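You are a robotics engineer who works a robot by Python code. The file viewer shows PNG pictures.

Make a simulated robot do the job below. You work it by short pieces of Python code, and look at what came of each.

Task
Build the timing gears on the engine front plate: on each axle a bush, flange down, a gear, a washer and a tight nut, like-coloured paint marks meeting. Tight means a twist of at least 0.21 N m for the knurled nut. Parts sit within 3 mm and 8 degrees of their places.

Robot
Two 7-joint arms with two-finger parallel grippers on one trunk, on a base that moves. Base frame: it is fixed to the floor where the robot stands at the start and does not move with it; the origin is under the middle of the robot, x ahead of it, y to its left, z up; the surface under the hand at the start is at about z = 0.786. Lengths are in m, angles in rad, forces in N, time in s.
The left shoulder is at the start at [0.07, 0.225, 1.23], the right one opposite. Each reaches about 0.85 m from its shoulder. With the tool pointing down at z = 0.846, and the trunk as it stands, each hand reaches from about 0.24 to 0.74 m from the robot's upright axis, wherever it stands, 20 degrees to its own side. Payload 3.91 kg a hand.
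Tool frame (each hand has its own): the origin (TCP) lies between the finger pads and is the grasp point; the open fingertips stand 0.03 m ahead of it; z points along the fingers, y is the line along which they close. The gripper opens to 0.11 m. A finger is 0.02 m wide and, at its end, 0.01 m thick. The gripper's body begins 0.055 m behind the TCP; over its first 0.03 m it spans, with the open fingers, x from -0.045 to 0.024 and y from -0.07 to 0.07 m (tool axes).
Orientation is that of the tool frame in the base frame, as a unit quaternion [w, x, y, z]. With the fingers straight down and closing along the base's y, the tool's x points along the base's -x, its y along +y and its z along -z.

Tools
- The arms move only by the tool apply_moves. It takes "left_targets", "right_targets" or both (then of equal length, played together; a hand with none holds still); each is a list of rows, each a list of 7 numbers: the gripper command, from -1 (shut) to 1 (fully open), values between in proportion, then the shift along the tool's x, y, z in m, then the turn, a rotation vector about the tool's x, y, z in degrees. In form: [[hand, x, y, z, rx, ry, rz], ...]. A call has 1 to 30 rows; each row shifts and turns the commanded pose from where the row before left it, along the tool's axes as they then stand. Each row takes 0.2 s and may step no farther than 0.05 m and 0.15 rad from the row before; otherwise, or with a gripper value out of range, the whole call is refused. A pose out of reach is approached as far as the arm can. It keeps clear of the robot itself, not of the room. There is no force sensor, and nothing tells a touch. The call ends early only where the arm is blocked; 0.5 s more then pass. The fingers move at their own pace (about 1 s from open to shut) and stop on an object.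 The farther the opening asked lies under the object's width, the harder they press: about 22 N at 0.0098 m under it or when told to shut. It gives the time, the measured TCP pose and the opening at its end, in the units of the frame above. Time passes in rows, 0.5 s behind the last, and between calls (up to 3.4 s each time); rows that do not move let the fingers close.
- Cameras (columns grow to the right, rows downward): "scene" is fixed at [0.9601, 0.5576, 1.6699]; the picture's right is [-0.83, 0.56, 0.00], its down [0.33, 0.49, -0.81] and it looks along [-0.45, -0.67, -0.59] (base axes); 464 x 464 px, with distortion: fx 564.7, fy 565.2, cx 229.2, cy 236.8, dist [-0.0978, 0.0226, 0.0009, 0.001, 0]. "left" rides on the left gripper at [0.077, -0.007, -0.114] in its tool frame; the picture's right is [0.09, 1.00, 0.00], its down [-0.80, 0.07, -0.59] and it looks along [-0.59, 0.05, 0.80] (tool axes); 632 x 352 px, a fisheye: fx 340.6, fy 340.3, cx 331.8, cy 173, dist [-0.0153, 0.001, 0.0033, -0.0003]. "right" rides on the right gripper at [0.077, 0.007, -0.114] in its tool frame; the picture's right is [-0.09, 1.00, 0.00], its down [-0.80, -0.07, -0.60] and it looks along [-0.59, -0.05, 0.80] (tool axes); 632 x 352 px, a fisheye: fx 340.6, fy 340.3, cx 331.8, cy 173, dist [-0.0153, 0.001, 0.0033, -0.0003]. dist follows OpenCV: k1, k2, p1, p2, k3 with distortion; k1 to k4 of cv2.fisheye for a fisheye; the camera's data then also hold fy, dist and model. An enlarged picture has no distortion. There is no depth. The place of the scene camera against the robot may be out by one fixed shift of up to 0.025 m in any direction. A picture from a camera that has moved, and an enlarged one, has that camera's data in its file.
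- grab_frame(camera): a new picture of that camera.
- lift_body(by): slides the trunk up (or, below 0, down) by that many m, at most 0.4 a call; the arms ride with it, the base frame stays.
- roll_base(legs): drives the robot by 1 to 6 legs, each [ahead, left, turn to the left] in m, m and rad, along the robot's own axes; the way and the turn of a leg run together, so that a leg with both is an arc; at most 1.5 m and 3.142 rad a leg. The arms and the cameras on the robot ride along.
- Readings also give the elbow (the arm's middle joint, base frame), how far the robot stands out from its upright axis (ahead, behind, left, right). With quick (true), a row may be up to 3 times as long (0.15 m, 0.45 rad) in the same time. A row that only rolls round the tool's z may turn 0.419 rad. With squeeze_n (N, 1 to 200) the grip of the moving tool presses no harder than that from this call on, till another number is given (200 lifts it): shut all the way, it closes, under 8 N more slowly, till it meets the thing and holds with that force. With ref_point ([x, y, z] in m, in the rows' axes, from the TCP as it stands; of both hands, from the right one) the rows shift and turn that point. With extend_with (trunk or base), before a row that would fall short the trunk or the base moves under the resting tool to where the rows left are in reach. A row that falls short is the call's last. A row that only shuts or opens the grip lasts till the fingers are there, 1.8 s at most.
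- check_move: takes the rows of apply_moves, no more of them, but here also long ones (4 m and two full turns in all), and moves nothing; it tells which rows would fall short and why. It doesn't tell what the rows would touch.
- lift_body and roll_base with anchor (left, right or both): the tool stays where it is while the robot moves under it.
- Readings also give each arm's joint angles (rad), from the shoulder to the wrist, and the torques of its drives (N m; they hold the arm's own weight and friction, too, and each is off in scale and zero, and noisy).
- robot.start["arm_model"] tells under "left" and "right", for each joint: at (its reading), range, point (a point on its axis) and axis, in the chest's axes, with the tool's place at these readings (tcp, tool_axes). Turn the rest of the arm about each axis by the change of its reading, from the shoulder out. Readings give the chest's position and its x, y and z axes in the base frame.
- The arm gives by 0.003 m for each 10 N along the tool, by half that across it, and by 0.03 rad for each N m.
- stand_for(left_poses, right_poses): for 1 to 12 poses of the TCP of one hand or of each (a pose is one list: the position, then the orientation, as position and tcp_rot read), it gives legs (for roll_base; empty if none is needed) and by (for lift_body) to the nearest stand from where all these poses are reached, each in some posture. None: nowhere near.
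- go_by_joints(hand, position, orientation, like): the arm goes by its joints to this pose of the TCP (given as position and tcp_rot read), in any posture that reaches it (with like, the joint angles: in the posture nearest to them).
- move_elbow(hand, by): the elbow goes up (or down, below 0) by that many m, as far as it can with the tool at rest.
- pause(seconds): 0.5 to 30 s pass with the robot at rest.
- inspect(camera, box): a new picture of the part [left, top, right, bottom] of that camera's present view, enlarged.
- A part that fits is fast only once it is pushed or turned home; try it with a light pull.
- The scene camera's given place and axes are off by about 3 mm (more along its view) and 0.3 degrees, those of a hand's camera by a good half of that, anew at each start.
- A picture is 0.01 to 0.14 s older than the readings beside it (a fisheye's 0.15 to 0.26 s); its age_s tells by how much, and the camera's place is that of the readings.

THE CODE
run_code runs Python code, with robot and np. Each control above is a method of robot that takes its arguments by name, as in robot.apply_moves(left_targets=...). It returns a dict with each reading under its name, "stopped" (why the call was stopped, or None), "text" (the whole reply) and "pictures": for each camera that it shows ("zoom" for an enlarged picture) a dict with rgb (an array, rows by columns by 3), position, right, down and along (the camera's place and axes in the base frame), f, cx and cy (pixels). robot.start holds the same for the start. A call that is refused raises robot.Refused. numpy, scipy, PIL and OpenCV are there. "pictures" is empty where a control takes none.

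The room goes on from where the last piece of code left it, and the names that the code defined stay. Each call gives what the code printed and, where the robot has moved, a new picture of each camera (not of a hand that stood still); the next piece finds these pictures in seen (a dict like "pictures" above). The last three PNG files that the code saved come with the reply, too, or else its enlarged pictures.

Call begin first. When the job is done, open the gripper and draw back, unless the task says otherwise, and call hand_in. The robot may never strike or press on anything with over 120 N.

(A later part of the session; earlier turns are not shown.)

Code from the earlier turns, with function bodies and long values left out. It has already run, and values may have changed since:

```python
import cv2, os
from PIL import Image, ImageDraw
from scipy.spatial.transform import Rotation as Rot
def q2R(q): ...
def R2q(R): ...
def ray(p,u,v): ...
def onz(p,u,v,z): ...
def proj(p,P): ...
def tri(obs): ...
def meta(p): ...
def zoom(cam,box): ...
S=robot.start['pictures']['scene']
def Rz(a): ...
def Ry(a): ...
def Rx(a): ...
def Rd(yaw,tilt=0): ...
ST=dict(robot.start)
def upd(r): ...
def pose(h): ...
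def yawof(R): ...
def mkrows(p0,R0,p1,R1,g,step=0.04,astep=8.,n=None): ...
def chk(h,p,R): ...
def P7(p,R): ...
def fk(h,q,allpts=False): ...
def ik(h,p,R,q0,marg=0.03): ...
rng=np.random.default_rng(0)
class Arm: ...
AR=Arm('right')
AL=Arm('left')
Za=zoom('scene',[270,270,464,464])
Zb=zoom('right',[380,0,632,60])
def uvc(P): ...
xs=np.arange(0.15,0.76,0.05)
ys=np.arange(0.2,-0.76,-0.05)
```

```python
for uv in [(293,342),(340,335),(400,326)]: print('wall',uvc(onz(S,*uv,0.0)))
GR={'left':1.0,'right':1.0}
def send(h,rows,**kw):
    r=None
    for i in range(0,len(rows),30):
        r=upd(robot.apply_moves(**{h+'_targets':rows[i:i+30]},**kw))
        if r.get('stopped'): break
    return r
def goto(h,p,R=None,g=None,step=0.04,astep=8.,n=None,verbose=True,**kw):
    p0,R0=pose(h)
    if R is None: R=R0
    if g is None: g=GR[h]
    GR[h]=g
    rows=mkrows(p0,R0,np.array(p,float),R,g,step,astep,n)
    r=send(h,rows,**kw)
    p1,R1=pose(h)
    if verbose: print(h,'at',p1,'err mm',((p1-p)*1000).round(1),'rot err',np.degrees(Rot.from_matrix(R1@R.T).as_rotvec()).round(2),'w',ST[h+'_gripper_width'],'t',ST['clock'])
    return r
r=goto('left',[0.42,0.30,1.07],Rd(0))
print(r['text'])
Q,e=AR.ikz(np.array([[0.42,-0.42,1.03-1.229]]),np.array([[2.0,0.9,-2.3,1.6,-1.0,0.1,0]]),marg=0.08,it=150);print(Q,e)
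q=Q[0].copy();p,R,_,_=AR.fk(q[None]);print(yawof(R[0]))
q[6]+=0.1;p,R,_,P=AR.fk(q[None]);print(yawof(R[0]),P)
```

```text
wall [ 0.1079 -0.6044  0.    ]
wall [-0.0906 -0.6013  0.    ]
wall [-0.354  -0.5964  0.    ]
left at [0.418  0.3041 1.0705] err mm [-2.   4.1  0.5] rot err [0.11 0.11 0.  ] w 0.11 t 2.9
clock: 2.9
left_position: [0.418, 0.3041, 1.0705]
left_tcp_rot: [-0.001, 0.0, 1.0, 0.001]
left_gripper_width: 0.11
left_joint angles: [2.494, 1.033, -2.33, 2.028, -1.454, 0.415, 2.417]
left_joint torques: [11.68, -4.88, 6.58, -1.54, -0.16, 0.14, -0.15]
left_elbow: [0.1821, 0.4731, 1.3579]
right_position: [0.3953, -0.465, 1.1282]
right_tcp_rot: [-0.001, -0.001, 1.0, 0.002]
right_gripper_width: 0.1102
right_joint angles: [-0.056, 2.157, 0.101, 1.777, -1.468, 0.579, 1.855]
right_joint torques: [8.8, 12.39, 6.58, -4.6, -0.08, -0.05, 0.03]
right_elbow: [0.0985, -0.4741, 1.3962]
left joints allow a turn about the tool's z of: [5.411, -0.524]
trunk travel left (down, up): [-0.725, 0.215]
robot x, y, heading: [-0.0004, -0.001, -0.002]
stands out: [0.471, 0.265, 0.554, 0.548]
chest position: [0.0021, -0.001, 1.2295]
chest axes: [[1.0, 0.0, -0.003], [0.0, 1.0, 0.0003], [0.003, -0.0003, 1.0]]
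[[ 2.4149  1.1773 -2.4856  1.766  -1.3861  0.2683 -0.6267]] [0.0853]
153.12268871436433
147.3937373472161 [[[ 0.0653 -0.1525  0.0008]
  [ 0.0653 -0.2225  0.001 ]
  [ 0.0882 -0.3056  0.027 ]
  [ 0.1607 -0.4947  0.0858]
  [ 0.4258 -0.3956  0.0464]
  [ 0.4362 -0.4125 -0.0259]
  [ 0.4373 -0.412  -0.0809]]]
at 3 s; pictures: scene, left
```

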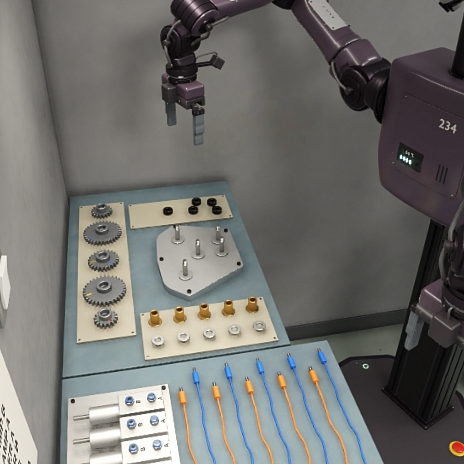

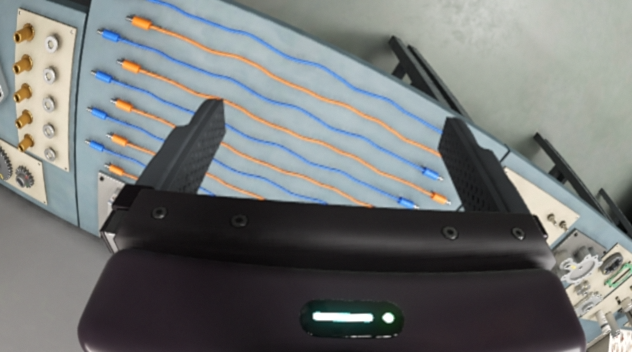

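```python
def solve(h,p,yaw,seed=None):
    A_=AR if h=='right' else AL
    C=np.array(ST['chest axes']).T;pc=C.T@(np.array(p)-np.array(ST['chest position']))
    Q,e=A_.ikz(pc[None],np.array([seed if seed is not None else [1.9,0.7,-2.2,1.6,-1.0,0.1,0]]),marg=0.08,it=150)
    q=Q[0];_,R,_,_=A_.fk(q[None]);d=yawof(C@R[0])-yaw
    q[6]=(q[6]+np.radians(d)+np.pi)%(2*np.pi)-np.pi
    return q,e[0]
q,e=solve('right',[0.56,-0.36,1.03],0);print(q,e)
r=upd(robot.go_by_joints(hand='right',position=[0.56,-0.36,1.03],orientation=R2q(Rd(0)),like=[float(x) for x in q]))
print(r['text'])
```

```text
[ 2.0708  0.7407 -2.2496  1.2712 -1.3717  0.4438  2.02  ] 1.4540332024598887e-15
clock: 7.9
left_position: [0.4178, 0.3044, 1.0702]
left_tcp_rot: [-0.002, 0.0, 1.0, 0.001]
left_gripper_width: 0.11
left_joint angles: [2.494, 1.038, -2.327, 2.035, -1.457, 0.41, 2.421]
left_joint torques: [11.36, -5.31, 7.08, -1.91, -0.19, 0.23, -0.13]
left_elbow: [0.1803, 0.4748, 1.353]
right_position: [0.5618, -0.3608, 1.0295]
right_tcp_rot: [-0.001, 0.0, 1.0, -0.002]
right_gripper_width: 0.1102
right_joint angles: [2.131, 0.733, -2.335, 1.325, -1.318, 0.48, 2.065]
right_joint torques: [18.25, -3.55, 6.72, -3.69, -0.34, -0.15, 0.06]
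right_elbow: [0.2752, -0.4176, 1.3438]
trunk travel left (down, up): [-0.725, 0.215]
robot x, y, heading: [-0.0004, -0.001, -0.002]
stands out: [0.613, 0.265, 0.555, 0.493]
chest position: [0.0046, 0.0004, 1.2306]
chest axes: [[1.0, 0.0, -0.0042], [0.0, 1.0, -0.0001], [0.0042, 0.0001, 1.0]]
at 8 s; pictures: scene, right
```

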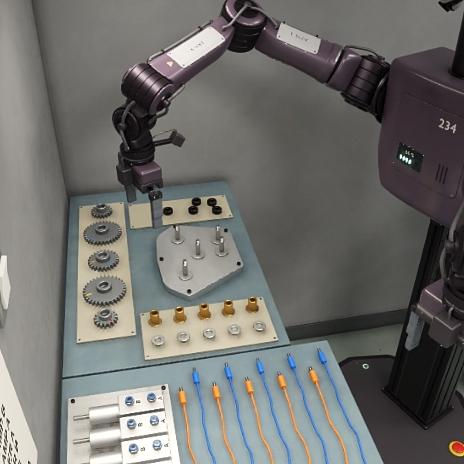

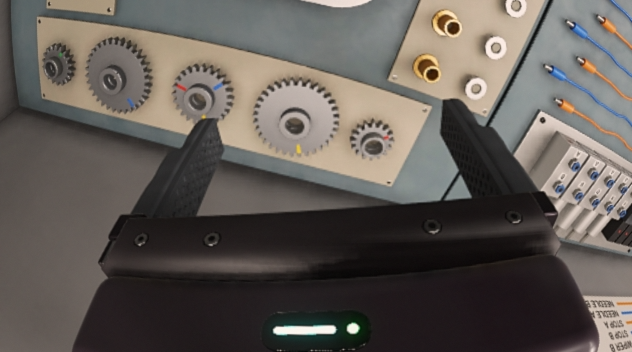

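```python
r=upd(robot.roll_base(legs=[[0.06,-0.10,0.0]]));print(r['text'])
for P in [(0.5245,-0.7174,0.815),(0.6891,-0.3273,0.815),(0.6891,-0.3273,0.92),(0.5245,-0.7174,0.92),(0.626,-0.207,0.805),(0.338,-0.419,0.85),(0.338,-0.419,0.93),(0.25,-0.6,0.81),(0.25,-0.6,0.92),(0.403,-0.181,0.92),(0.427,-0.122,0.92)]:
    r=chk('right',P,Rd(-22)); print(P,r['text'])
```

```text
clock: 9.8
left_position: [0.477, 0.2034, 1.0709]
left_tcp_rot: [-0.002, -0.001, 1.0, 0.001]
left_gripper_width: 0.11
left_joint angles: [2.494, 1.038, -2.327, 2.037, -1.457, 0.41, 2.421]
left_joint torques: [12.16, -4.18, 6.91, -1.41, -0.25, 0.09, -0.06]
left_elbow: [0.2391, 0.3726, 1.3509]
right_position: [0.6214, -0.4617, 1.029]
right_tcp_rot: [-0.001, 0.0, 1.0, 0.001]
right_gripper_width: 0.1102
right_joint angles: [2.135, 0.742, -2.334, 1.333, -1.316, 0.476, 2.068]
right_joint torques: [18.34, -3.86, 6.28, -3.35, -0.23, -0.18, 0.04]
right_elbow: [0.3322, -0.5187, 1.3431]
trunk travel left (down, up): [-0.725, 0.215]
robot x, y, heading: [0.0612, -0.1006, 0.002]
stands out: [0.611, 0.265, 0.555, 0.495]
chest position: [0.0642, -0.1014, 1.2303]
chest axes: [[1.0, 0.0016, -0.0042], [-0.0016, 1.0, 0.0004], [0.0042, -0.0004, 1.0]]
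(0.5245, -0.7174, 0.815) every row is in reach
(0.6891, -0.3273, 0.815) every row is in reach
(0.6891, -0.3273, 0.92) every row is in reach
(0.5245, -0.7174, 0.92) every row is in reach
(0.626, -0.207, 0.805) every row is in reach
(0.338, -0.419, 0.85) every row is in reach
(0.338, -0.419, 0.93) right hand would fall short: row 4 (row 4: joint 3, 5 at its end (1 is at the shoulder); short by 0.01 m and 0.017 rad; another posture of the arm reaches the last pose; with extend_with the robot looks for a place from which the rows are in reach)
(0.25, -0.6, 0.81) every row is in reach
(0.25, -0.6, 0.92) right hand would fall short: row 2, 3, 4 (row 2: joint 3, 5 at its end (1 is at the shoulder); short by 0.019 m and 0.017 rad; another posture of the arm reaches the last pose; with extend_with the robot looks for a place from which the rows are in reach)
(0.403, -0.181, 0.92) right hand would fall short: row 3, 4 (row 3: joint 5, 7 at its end (1 is at the shoulder); short by 0.033 m and 0.035 rad; another posture of the arm reaches the last pose; with extend_with the robot looks for a place from which the rows are in reach)
(0.427, -0.122, 0.92) right hand would fall short: row 3, 4 (row 3: joint 5, 7 at its end (1 is at the shoulder); short by 0.049 m and 0.052 rad; another posture of the arm reaches the last pose; with extend_with the robot looks for a place from which the rows are in reach)
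at 10 s; pictures: scene, right, left
```

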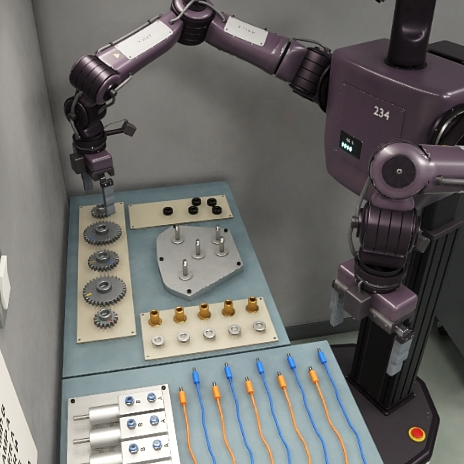

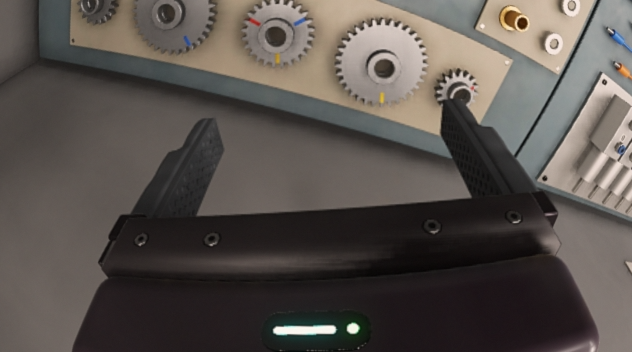

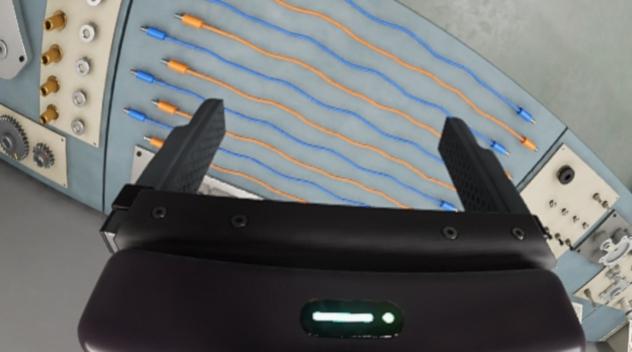

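```python
DS=[]
def snap(h,P,half,tag=None,show=False):
    """enlarged picture centred on world point P, half = half size in m"""
    p=cam_now(h)
    uv=proj(p,P)[0];d=np.linalg.norm(np.array(P)-p['position']);s=max(half/d*p['f'],6)
    box=[max(0,uv[0]-s),max(0,uv[1]-s),min(632,uv[0]+s),min(352,uv[1]+s)]
    z=zoom(h,box);z['tp'],z['tR']=pose(h);z['tag']=tag;z['hand']=h;z['q']=list(ST[h+'_joint angles'])
    DS.append(z);return z
def mount_of(p,tp,tR):
    return tR.T@(p['position']-tp),tR.T@np.stack([p['right'],p['down'],p['along']],1)
MNT={h:mount_of(seen[h],*pose(h)) for h in('left','right')}
print(MNT)
FISH={h:{k:seen[h][k] for k in('f','fy','cx','cy','dist','model')} for h in('left','right')}
def cam_now(h):
    tp,tR=pose(h);t,C=MNT[h];C=tR@C
    return dict(FISH[h],position=tp+tR@t,right=C[:,0],down=C[:,1],along=C[:,2])
def save(name,*ims,cols=None):
    ims=[i['rgb'] if isinstance(i,dict) else i for i in ims]
    cols=cols or min(len(ims),3);H=max(i.shape[0] for i in ims);W=max(i.shape[1] for i in ims)
    rows=int(np.ceil(len(ims)/cols));out=np.zeros((rows*H,cols*W,3),np.uint8)
    for k,i in enumerate(ims): out[k//cols*H:k//cols*H+i.shape[0],k%cols*W:k%cols*W+i.shape[1]]=i
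    Image.fromarray(out).save(name)
G0=np.array([(0.5245,-0.7174,0.82),(0.5633,-0.6266,0.82),(0.6098,-0.5168,0.82),(0.6527,-0.4132,0.82),(0.6891,-0.3273,0.82)])
GZ=[None]*5
for i in (2,1,0,3,4):
    goto('right',[G0[i,0],G0[i,1],0.91],Rd(-22))
    robot.pause(seconds=0.5)
    GZ[i]=snap('right',G0[i]-[0,0,0.01],[0.04,0.062,0.047,0.062,0.036][i],'gear%d'%i)
save('g1.png',GZ[0],GZ[1]);save('g2.png',GZ[2],GZ[3]);save('g3.png',GZ[4])
```

```text
{'left': (array([ 0.0774, -0.007 , -0.116 ]), array([[ 0.0874, -0.8008, -0.5925],
       [ 0.9962,  0.0712,  0.0507],
       [ 0.0016, -0.5948,  0.8039]])), 'right': (array([ 0.0774,  0.0077, -0.1135]), array([[-0.0864, -0.8015, -0.5917],
       [ 0.9963, -0.0691, -0.0518],
       [ 0.0006, -0.5939,  0.8045]]))}
right at [ 0.6104 -0.5167  0.9089] err mm [ 0.6  0.1 -1.1] rot err [ 0.09 -0.13  0.1 ] w 0.1102 t 11.6
right at [ 0.5621 -0.6241  0.9117] err mm [-1.2  2.5  1.7] rot err [-0.2   0.16  0.1 ] w 0.1102 t 13.7
right at [ 0.5222 -0.7181  0.9082] err mm [-2.3 -0.7 -1.8] rot err [-0.07  0.25  0.21] w 0.1102 t 15.3
right at [ 0.6563 -0.4134  0.9129] err mm [ 3.6 -0.2  2.9] rot err [ 0.23 -0.04 -0.26] w 0.1102 t 18.6
right at [ 0.6886 -0.3286  0.9098] err mm [-0.5 -1.3 -0.2] rot err [ 0.11 -0.02 -0.26] w 0.1102 t 20.3
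at 21 s; pictures: scene, right, g1.png, g2.png, g3.png
```

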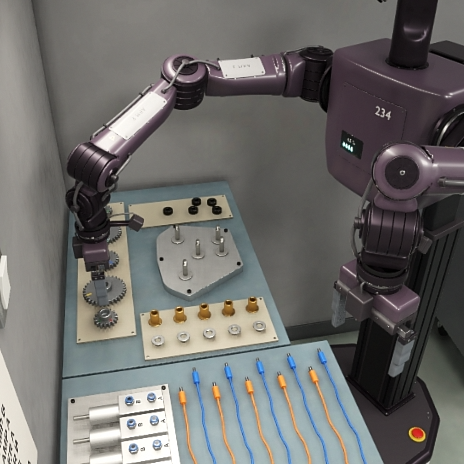

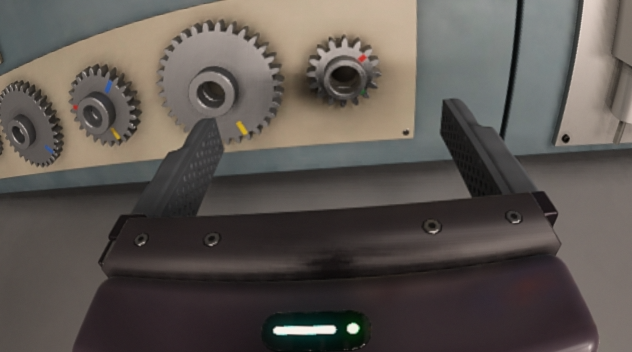

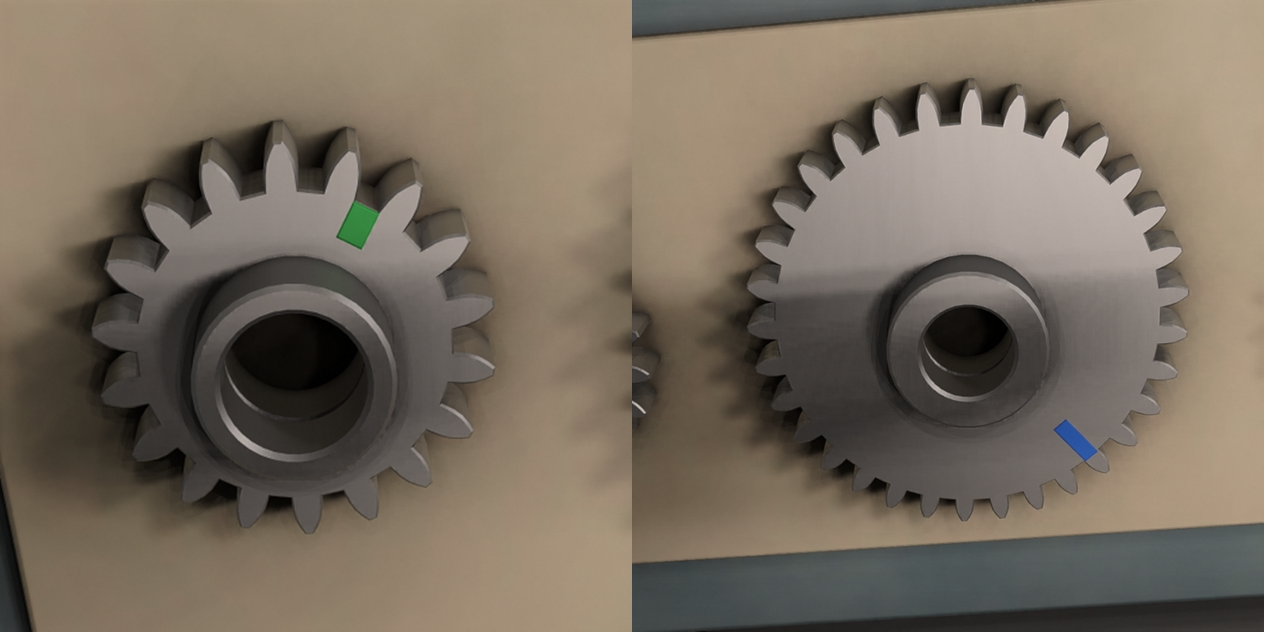

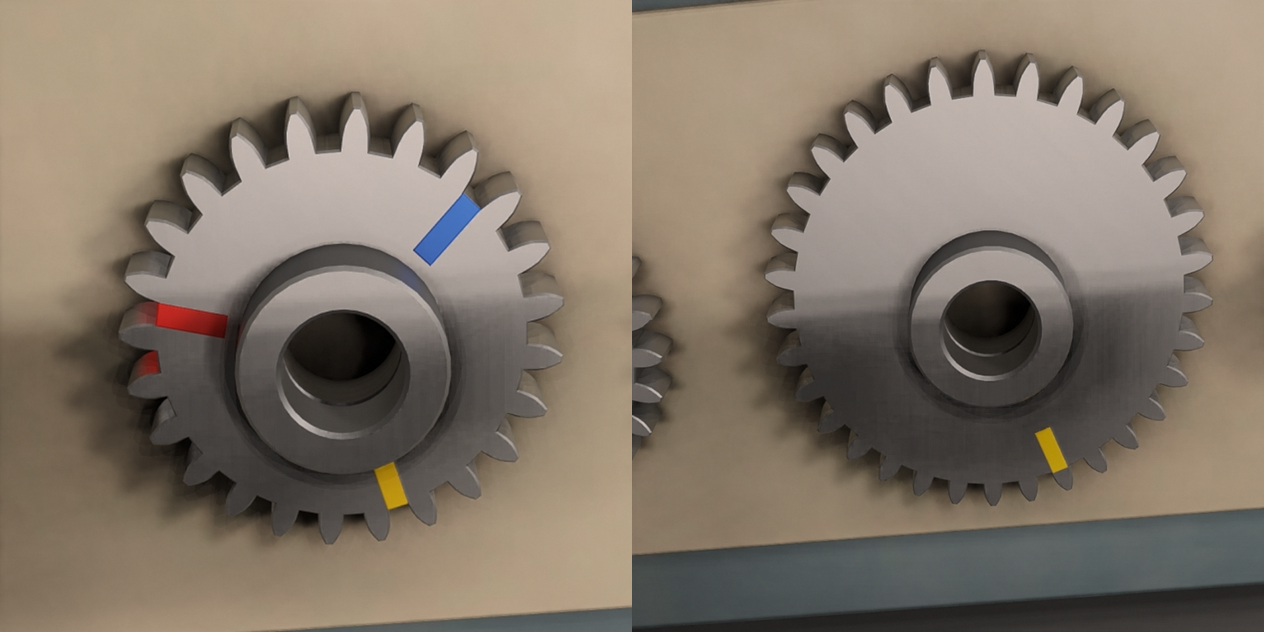

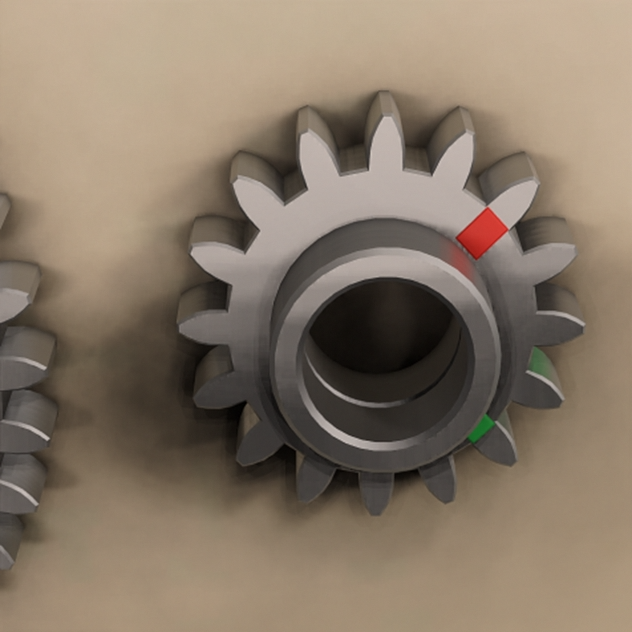

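```python
def gray(z): return cv2.cvtColor(z['rgb'],cv2.COLOR_RGB2GRAY).astype(np.float32)
box=[300,30,390,120]
ref=zoom('right',box);print(meta(ref))
win=cv2.createHanningWindow((632,632),cv2.CV_32F)
def rep(tag):
    z=zoom('right',box);(dx,dy),c=cv2.phaseCorrelate(gray(ref),gray(z),win)
    s=0.215/z['f']*1000
    t,C=mount_of(z,*pose('right'))
    print(tag,ST['right_position'],ST['right_tcp_rot'],'img shift mm %.2f %.2f'%(dx*s,dy*s),'mount',t,ST['clock'])
rep('start')
upd(robot.pause(seconds=0.5));rep('pause')
upd(robot.pause(seconds=0.5));rep('pause')
for k in range(3):
    send('right',[[1,0,0,0,0,0,0]]);rep('zero')
for k in range(4):
    send('right',[[1,0,0.0005,0,0,0,0]]);rep('+y0.5')
for k in range(4):
    send('right',[[1,0,-0.0005,0,0,0,0]]);rep('-y0.5')
for k in range(3):
    send('right',[[1,0.0005,0,0,0,0,0]]);rep('+x0.5')
for k in range(3):
    send('right',[[1,-0.0005,0,0,0,0,0]]);rep('-x0.5')
save('t.png',ref)
```

```text
{'position': array([ 0.6209, -0.2941,  1.0241]), 'right': array([0.459 , 0.8885, 0.0018]), 'down': array([ 0.7132, -0.3697,  0.5956]), 'along': array([ 0.5298, -0.2721, -0.8033]), 'f': 2136.8, 'cx': 226.1, 'cy': 967.9, 'age_s': 0.187}
start [0.6886, -0.3286, 0.9098] [0.0, 0.193, 0.981, 0.001] img shift mm 0.00 0.00 mount [ 0.0758  0.0065 -0.1143] 20.3
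pause [0.6889, -0.3284, 0.9098] [0.0, 0.193, 0.981, 0.001] img shift mm 0.22 -0.01 mount [ 0.0759  0.0061 -0.1143] 21.3
pause [0.6889, -0.3285, 0.9098] [0.0, 0.193, 0.981, 0.001] img shift mm 0.22 -0.03 mount [ 0.076   0.0062 -0.1144] 21.8
zero [0.6887, -0.3289, 0.91] [0.0, 0.194, 0.981, 0.001] img shift mm 0.26 -0.00 mount [ 0.0755  0.0058 -0.1141] 22.8
zero [0.6887, -0.3289, 0.9101] [0.0, 0.192, 0.981, 0.0] img shift mm 0.71 -0.18 mount [ 0.0754  0.0059 -0.114 ] 23.1
zero [0.6887, -0.329, 0.9101] [0.0, 0.192, 0.981, 0.0] img shift mm 0.71 -0.25 mount [ 0.0754  0.006  -0.1141] 23.4
+y0.5 [0.6887, -0.329, 0.9101] [0.0, 0.192, 0.981, 0.0] img shift mm 0.70 -0.23 mount [ 0.0754  0.006  -0.1141] 23.7
+y0.5 [0.6908, -0.3276, 0.9116] [0.0, 0.192, 0.981, 0.001] img shift mm 0.17 -0.56 mount [ 0.0775  0.0053 -0.1134] 24.2
+y0.5 [0.6907, -0.3278, 0.9115] [0.0, 0.192, 0.981, 0.0] img shift mm -0.93 -0.56 mount [ 0.0774  0.0051 -0.1133] 24.5
+y0.5 [0.6911, -0.3275, 0.9117] [0.0, 0.194, 0.981, 0.002] img shift mm -0.70 -0.57 mount [ 0.0775  0.0052 -0.1133] 25.0
-y0.5 [0.6911, -0.3275, 0.9117] [0.0, 0.193, 0.981, 0.001] img shift mm -1.20 -0.90 mount [ 0.0775  0.0052 -0.1134] 25.3
-y0.5 [0.6886, -0.3277, 0.9118] [0.0, 0.193, 0.981, 0.0] img shift mm -0.83 0.26 mount [ 0.076   0.0073 -0.1132] 26.0
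-y0.5 [0.6887, -0.3277, 0.9119] [0.0, 0.193, 0.981, 0.001] img shift mm -0.25 0.15 mount [ 0.0762  0.0075 -0.1132] 26.2
-y0.5 [0.6886, -0.3282, 0.9123] [0.0, 0.193, 0.981, 0.001] img shift mm -0.29 0.05 mount [ 0.0762  0.0075 -0.1131] 26.8
+x0.5 [0.6885, -0.3293, 0.9113] [0.0, 0.193, 0.981, 0.001] img shift mm 0.19 -0.14 mount [ 0.0765  0.0086 -0.1142] 27.1
+x0.5 [0.6883, -0.3285, 0.9114] [0.002, 0.194, 0.981, 0.0] img shift mm 0.24 -0.11 mount [ 0.0762  0.0061 -0.1138] 27.6
+x0.5 [0.6878, -0.3258, 0.9104] [0.0, 0.192, 0.981, 0.0] img shift mm 0.57 0.87 mount [ 0.0759  0.0041 -0.1144] 28.1
-x0.5 [0.6878, -0.3258, 0.9106] [0.0, 0.192, 0.981, 0.0] img shift mm 0.07 1.58 mount [ 0.0759  0.004  -0.1143] 28.4
-x0.5 [0.6888, -0.328, 0.9107] [0.0, 0.194, 0.981, 0.001] img shift mm 0.09 1.39 mount [ 0.0769  0.0051 -0.1151] 28.8
-x0.5 [0.6892, -0.3276, 0.9109] [0.0, 0.193, 0.981, 0.002] img shift mm 0.76 0.35 mount [ 0.077   0.0054 -0.1151] 29.2
at 29 s; pictures: scene, t.png
```

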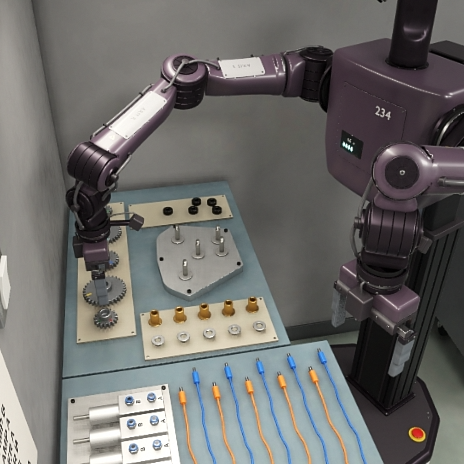

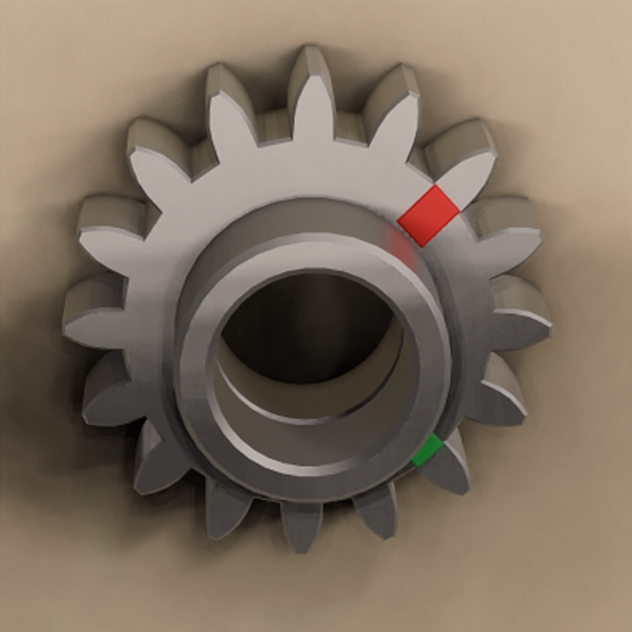

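```python
upd(robot.pause(seconds=0.5))
ref=zoom('right',box)
Pg=onz(ref,315,350,0.82)
def rep(tag):
    upd(robot.pause(seconds=0.5))
    z=zoom('right',box);(dx,dy),c=cv2.phaseCorrelate(gray(ref),gray(z),win)
    s=0.215/z['f']*1000
    pr=(proj(z,Pg)-proj(ref,Pg))[0]*s
    C0=np.stack([ref['right'],ref['down'],ref['along']],1);C=np.stack([z['right'],z['down'],z['along']],1)
    tR=pose('right')[1]
    print(tag,'cam d (tool axes)',(tR.T@(z['position']-ref['position'])*1000).round(1),'rot mrad',(tR.T@Rot.from_matrix(C@C0.T).as_rotvec()*1000).round(1),'img %.2f %.2f'%(dx*s,dy*s),'pred',pr.round(2),ST['clock'])
rep('start')
for k in range(2):
    send('right',[[1,0,0,0,0,0,0]]);rep('zero')
for k in range(4):
    send('right',[[1,0,0.0005,0,0,0,0]]);rep('+y0.5')
for k in range(4):
    send('right',[[1,0,-0.0005,0,0,0,0]]);rep('-y0.5')
for k in range(3):
    send('right',[[1,0.0005,0,0,0,0,0]]);rep('+x0.5')
for k in range(3):
    send('right',[[1,-0.0005,0,0,0,0,0]]);rep('-x0.5')
for k in range(3):
    send('right',[[1,0,0,-0.002,0,0,0]]);rep('-z2')
for k in range(3):
    send('right',[[1,0,0,0.002,0,0,0]]);rep('+z2')
save('t.png',ref['rgb'][:50,:50])
```

```text
start cam d (tool axes) [0. 0. 0.] rot mrad [-0.1  0.   0. ] img 0.01 -0.00 pred [-0.02  0.01] 30.2
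zero cam d (tool axes) [0. 0. 0.] rot mrad [-0.1  0.1  0.1] img 0.08 -0.03 pred [-0.01  0.01] 30.9
zero cam d (tool axes) [-0.1  0.   0. ] rot mrad [-0.1  0.   0.1] img 0.05 -0.03 pred [-0.06 -0.09] 31.7
+y0.5 cam d (tool axes) [0. 0. 0.] rot mrad [-0.1  0.1  0.1] img 0.04 -0.02 pred [-0.01  0.01] 32.5
+y0.5 cam d (tool axes) [0. 0. 0.] rot mrad [-0.1  0.1  0.1] img 0.04 -0.02 pred [-0.01  0.01] 33.3
+y0.5 cam d (tool axes) [1.3 2.1 0. ] rot mrad [-1.  -1.4 -0.7] img -0.84 0.25 pred [-2.31  1.14] 34.4
+y0.5 cam d (tool axes) [-0.3  1.9  1.3] rot mrad [ 3.5 -0.3 -1.1] img -1.99 -0.10 pred [-1.25  0.19] 35.6
-y0.5 cam d (tool axes) [-0.4  1.4  0.9] rot mrad [ 3.5 -0.2 -0.8] img -1.38 -0.24 pred [-0.73 -0.07] 36.5
-y0.5 cam d (tool axes) [0.6 1.2 1. ] rot mrad [ 1.2 -0.6 -0.2] img -1.46 -0.19 pred [-0.9   0.87] 37.3
-y0.5 cam d (tool axes) [0.5 0.9 0.7] rot mrad [ 1.1 -0.9 -0. ] img -0.96 -0.39 pred [-0.66  0.56] 38.1
-y0.5 cam d (tool axes) [ 0.  -0.2  1.9] rot mrad [ 0.3 -1.9 -1.7] img -0.09 0.40 pred [0.19 0.26] 39.3
+x0.5 cam d (tool axes) [ 0.1 -0.1  1.9] rot mrad [ 0.2 -2.  -1.9] img -0.25 0.44 pred [0.06 0.3 ] 40.0
+x0.5 cam d (tool axes) [1.2 0.9 1.4] rot mrad [ 0.1 -0.1 -0.8] img 0.18 1.14 pred [-0.85  1.78] 41.0
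+x0.5 cam d (tool axes) [2.6 0.  0.9] rot mrad [ 1.9  0.1 -2. ] img 0.47 2.40 pred [0.4  2.88] 42.0
-x0.5 cam d (tool axes) [1.9 0.6 0.6] rot mrad [ 1.3 -2.3 -2.2] img 0.26 1.19 pred [-0.46  1.6 ] 42.9
-x0.5 cam d (tool axes) [1.8 0.6 0.5] rot mrad [ 1.2 -2.4 -2.2] img 0.22 1.11 pred [-0.44  1.41] 43.7
-x0.5 cam d (tool axes) [1.  0.5 1.5] rot mrad [ 1.6 -0.4 -1.6] img -0.11 0.32 pred [-0.17  1.42] 44.6
-z2 cam d (tool axes) [ 0.4  0.1 -0.1] rot mrad [-0.  -1.  -1.6] img 0.08 -0.87 pred [-0.22  0.09] 45.8
-z2 cam d (tool axes) [-0.4  0.2 -3.2] rot mrad [ 0.  -2.6 -1.8] img -0.14 -1.72 pred [-0.47 -2.13] 46.8
-z2 cam d (tool axes) [-2.3  1.2 -5. ] rot mrad [ 0.5 -1.6 -2.4] img -0.30 -2.57 pred [-1.63 -4.37] 47.9
+z2 cam d (tool axes) [ 0.9  2.4 -3.2] rot mrad [ 1.1 -0.7 -2.2] img -0.34 -1.02 pred [-2.38 -0.3 ] 49.1
+z2 cam d (tool axes) [-0.6  1.  -0.9] rot mrad [ 1.5 -1.3 -2.9] img -0.57 -0.65 pred [-1.02 -1.14] 50.0
+z2 cam d (tool axes) [-0.7  0.3  0.5] rot mrad [ 0.1 -1.5 -1.8] img -1.01 -0.26 pred [-0.5  -0.87] 51.0
at 51 s; pictures: scene, t.png
```

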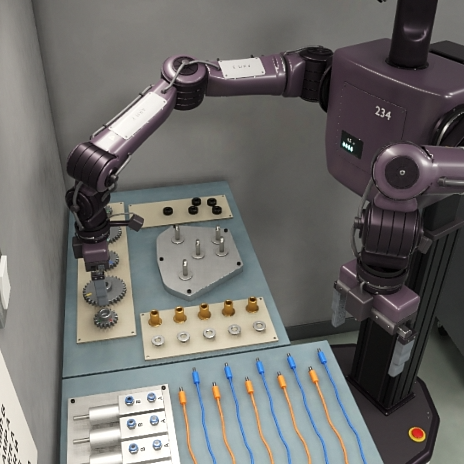

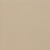

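```python
CMD={}
def gbj(h,p,yaw,like=None,R=None):
    R=Rd(yaw) if R is None else R
    r=upd(robot.go_by_joints(hand=h,position=[float(x) for x in p],orientation=[float(x) for x in R2q(R)],like=[float(x) for x in (like if like is not None else ST[h+'_joint angles'])]))
    CMD[h]=[np.array(p,float),R.copy(),yaw];return r
def rows_to(h,p,yaw,g,step=0.04,astep=8.,n=None):
    p0,R0,y0=CMD[h];p=np.array(p,float);dy=yaw-y0
    dist=np.linalg.norm(p-p0)
    if n is None:
        a=astep if dist>1e-9 else 23.
        n=int(max(1,np.ceil(dist/step-1e-9),np.ceil(abs(dy)/a-1e-9)))
    rows=[];R=R0.copy()
    for i in range(n):
        d=R.T@((p-p0)/n);rv=R.T@np.array([0,0,dy/n])
        rows.append([float(g)]+[float(x) for x in d]+[float(x) for x in rv]);R=Rz(dy/n)@R
    CMD[h]=[p,R,yaw];return rows
def mv(p=None,yaw=None,g=None,h='right',step=0.04,astep=8.,n=None,settle=0,verbose=True,**kw):
    if p is None: p=CMD[h][0]
    if yaw is None: yaw=CMD[h][2]
    if g is None: g=GR[h]
    GR[h]=g
    r=send(h,rows_to(h,p,yaw,g,step,astep,n),**kw)
    if r.get('stopped'): print(r['text']);raise RuntimeError('stopped')
    if settle: upd(robot.pause(seconds=settle))
    p1,R1=pose(h);err=(p1-CMD[h][0])*1000
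    if verbose or np.linalg.norm(err)>5: print(h,'cmd',CMD[h][0],'yaw %.1f'%yaw,'err mm',err.round(1),'rot',np.degrees(Rot.from_matrix(R1@CMD[h][1].T).as_rotvec()).round(2),'w',ST[h+'_gripper_width'],'t',ST['clock'])
    if 'short' in r['text']: print(r['text']);raise RuntimeError('short')
    return r
goto('right',[0.58,-0.38,0.92],Rd(-10))
r=upd(robot.lift_body(by=0.07));print(r['text'])
r=gbj('right',[0.45,-0.39,0.95],0);print(r['text'])
AX0=np.array([(0.3387,-0.4192),(0.3569,-0.373),(0.4109,-0.3963),(0.4219,-0.4775),(0.477,-0.3458)])
mv([0.41,-0.396,0.94],0,settle=0.5)
za=snap('right',[0.40,-0.41,0.815],0.11,'plate');zb=snap('right',[*AX0[2],0.835],0.028,'axle2')
save('a.png',za,zb)
```

```text
right at [ 0.5799 -0.3791  0.9202] err mm [-0.1  0.9  0.2] rot err [-0.13 -0.22  0.36] w 0.1102 t 52.4
clock: 53.8
left_position: [0.4773, 0.2033, 1.1411]
left_tcp_rot: [-0.002, -0.001, 1.0, 0.0]
left_gripper_width: 0.11
left_joint angles: [2.492, 1.038, -2.32, 2.035, -1.463, 0.414, 2.419]
left_joint torques: [12.16, -5.14, 6.98, -1.73, -0.26, 0.25, -0.05]
left_elbow: [0.2414, 0.3743, 1.4213]
right_position: [0.5794, -0.3811, 0.9895]
right_tcp_rot: [0.0, 0.086, 0.996, -0.001]
right_gripper_width: 0.1102
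right_joint angles: [1.754, 0.831, -1.979, 1.569, -1.299, 0.119, 2.473]
right_joint torques: [17.39, -0.63, 7.77, -0.66, -0.26, -0.08, 0.01]
right_elbow: [0.3444, -0.5366, 1.3302]
trunk travel left (down, up): [-0.795, 0.145]
robot x, y, heading: [0.0611, -0.1005, 0.002]
stands out: [0.571, 0.265, 0.555, 0.511]
chest position: [0.0646, -0.1007, 1.2976]
chest axes: [[1.0, 0.0019, -0.0042], [-0.0019, 1.0, -0.0002], [0.0042, 0.0002, 1.0]]
clock: 55.8
left_position: [0.4771, 0.2041, 1.1416]
left_tcp_rot: [-0.002, -0.001, 1.0, 0.001]
left_gripper_width: 0.11
left_joint angles: [2.492, 1.037, -2.32, 2.032, -1.463, 0.414, 2.419]
left_joint torques: [11.11, -5.47, 7.02, -1.99, -0.1, 0.2, -0.11]
left_elbow: [0.2398, 0.3763, 1.4237]
right_position: [0.4497, -0.391, 0.9504]
right_tcp_rot: [-0.002, 0.001, 1.0, -0.001]
right_gripper_width: 0.1102
right_joint angles: [1.689, 1.159, -2.009, 2.04, -1.255, -0.105, 2.429]
right_joint torques: [12.17, -1.68, 6.98, 0.23, -0.29, -0.01, -0.01]
right_elbow: [0.2694, -0.5905, 1.3083]
trunk travel left (down, up): [-0.795, 0.145]
robot x, y, heading: [0.0611, -0.1005, 0.002]
stands out: [0.471, 0.265, 0.555, 0.567]
chest position: [0.0652, -0.1013, 1.298]
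chest axes: [[1.0, 0.0019, -0.0033], [-0.0019, 1.0, 0.0001], [0.0033, -0.0001, 1.0]]
right cmd [ 0.41  -0.396  0.94 ] yaw 0.0 err mm [-0.3  0.2 -0.8] rot [-0.11  0.23 -0.11] w 0.1102 t 57.1
at 57 s; pictures: scene, right, left, a.png
```

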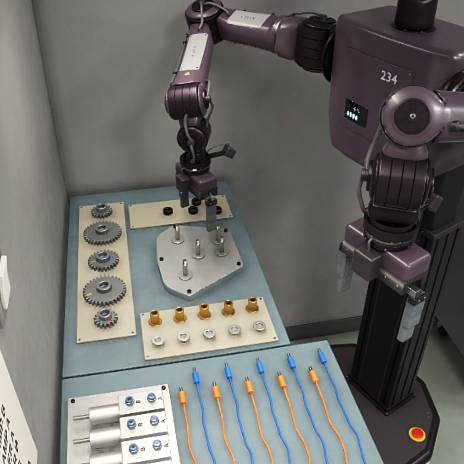

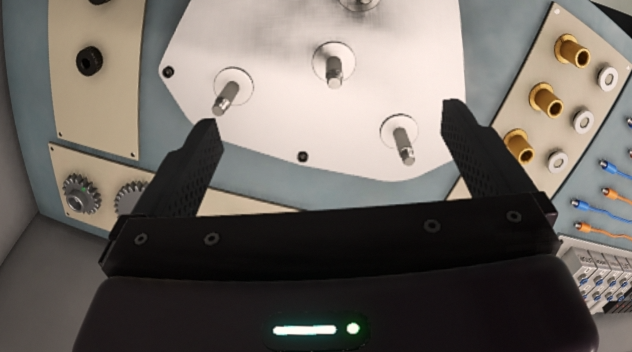

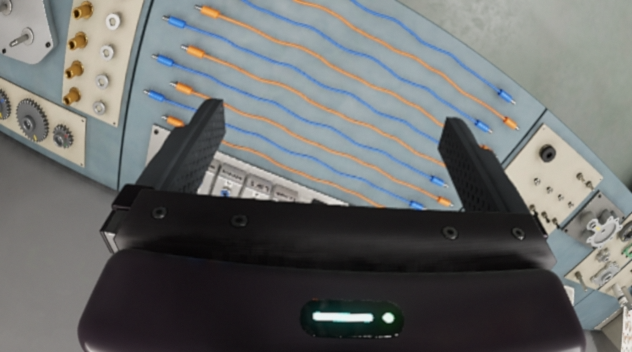

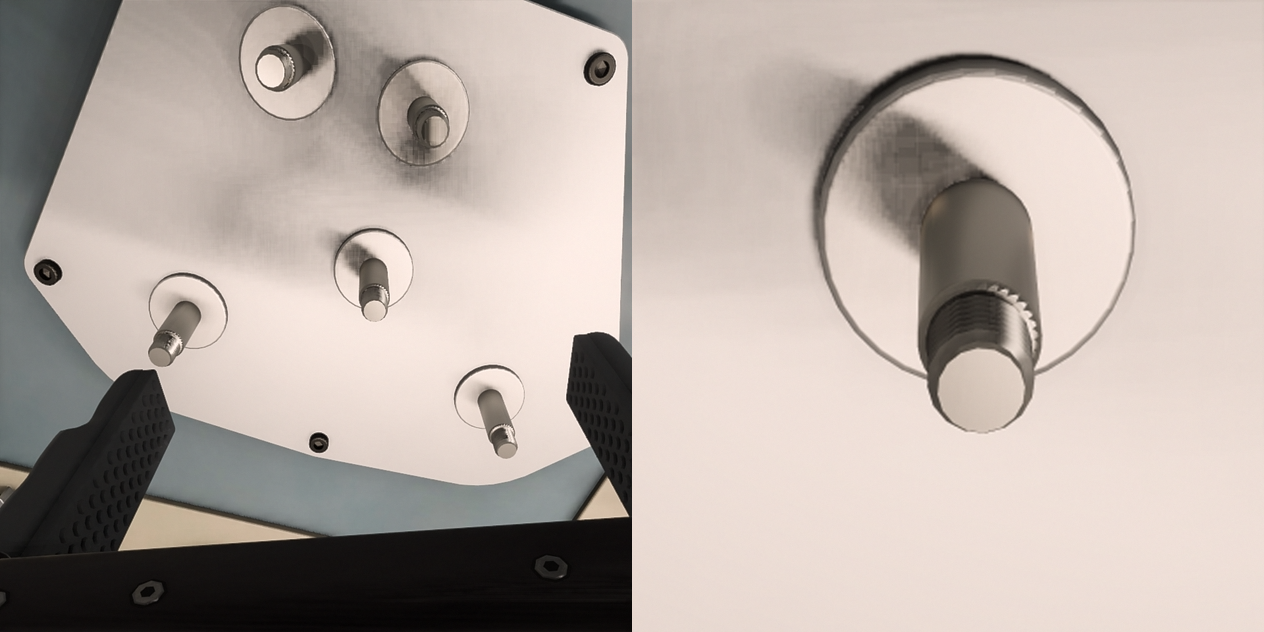

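```python
def visible(h,P,m=12):
    uv=proj(cam_now(h),P)[0]
    return 0+m<uv[0]<632-m and m<uv[1]<200
FR=[]
def shoot_axles():
    fr={'cmd':[CMD['right'][0].copy(),CMD['right'][2]],'pose':pose('right'),'z':{}}
    for i in range(5):
        if visible('right',[*AX0[i],0.813],18) and visible('right',[*AX0[i],0.857]):
            fr['z'][i]=snap('right',[*AX0[i],0.833],0.032,'axle%d'%i)
    FR.append(fr);return fr
for yaw in (0,45,90,135,180,225,270,305):
    for (back,z) in ((0.0,0.91),(0.045,0.95)):
        a=np.radians(yaw)
        mv([0.40-back*np.cos(a),-0.40-back*np.sin(a),z],yaw,settle=0.7,verbose=False)
        fr=shoot_axles();print(yaw,z,list(fr['z']),ST['right_joint angles'])
save('a.png',*[cv2.resize(f['z'][2]['rgb'],(316,316)) for f in FR if 2 in f['z']],cols=4)
```

```text
0 0.91 [2, 3] [1.587, 1.279, -2.056, 2.136, -1.162, -0.241, 2.381]
0 0.95 [0, 1, 2, 3] [1.644, 1.445, -2.009, 2.347, -1.299, -0.246, 2.442]
45 0.91 [1, 2, 3] [1.609, 1.264, -2.091, 2.131, -1.148, -0.237, 1.602]
45 0.95 [0, 1, 2, 3] [1.693, 1.503, -2.042, 2.264, -1.295, -0.211, 1.52]
90 0.91 [0, 1, 2, 4] [1.581, 1.262, -2.077, 2.126, -1.138, -0.257, 0.813]
90 0.95 [0, 1, 2, 3] [1.677, 1.438, -2.014, 2.149, -1.278, -0.175, 0.688]
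135 0.91 [0, 1, 2, 4] [1.621, 1.258, -2.115, 2.126, -1.133, -0.241, 0.03]
135 0.95 [0, 1, 2, 3, 4] [1.714, 1.307, -2.046, 2.059, -1.257, -0.122, -0.056]
180 0.91 [0, 1, 2, 3] [1.613, 1.255, -2.119, 2.121, -1.121, -0.248, -0.759]
180 0.95 [1, 2, 3, 4] [1.688, 1.185, -2.032, 2.04, -1.236, -0.119, -0.74]
225 0.91 [0, 1, 2, 3] [1.607, 1.243, -2.129, 2.108, -1.103, -0.248, -1.552]
225 0.95 [1, 2, 3] [1.684, 1.136, -2.019, 2.115, -1.246, -0.134, -1.407]
270 0.91 [0, 1, 2] [1.674, 1.257, -2.173, 2.133, -1.117, -0.232, -2.327]
270 0.95 [0, 1, 2, 4] [1.724, 1.154, -2.084, 2.232, -1.232, -0.175, -2.107]
305 0.91 [0, 2, 4] [1.695, 1.236, -2.211, 2.124, -1.096, -0.23, -2.934]
305 0.95 [0, 1, 2, 4] [1.756, 1.225, -2.145, 2.306, -1.227, -0.216, -2.728]
at 88 s; pictures: scene, right, a.png
```

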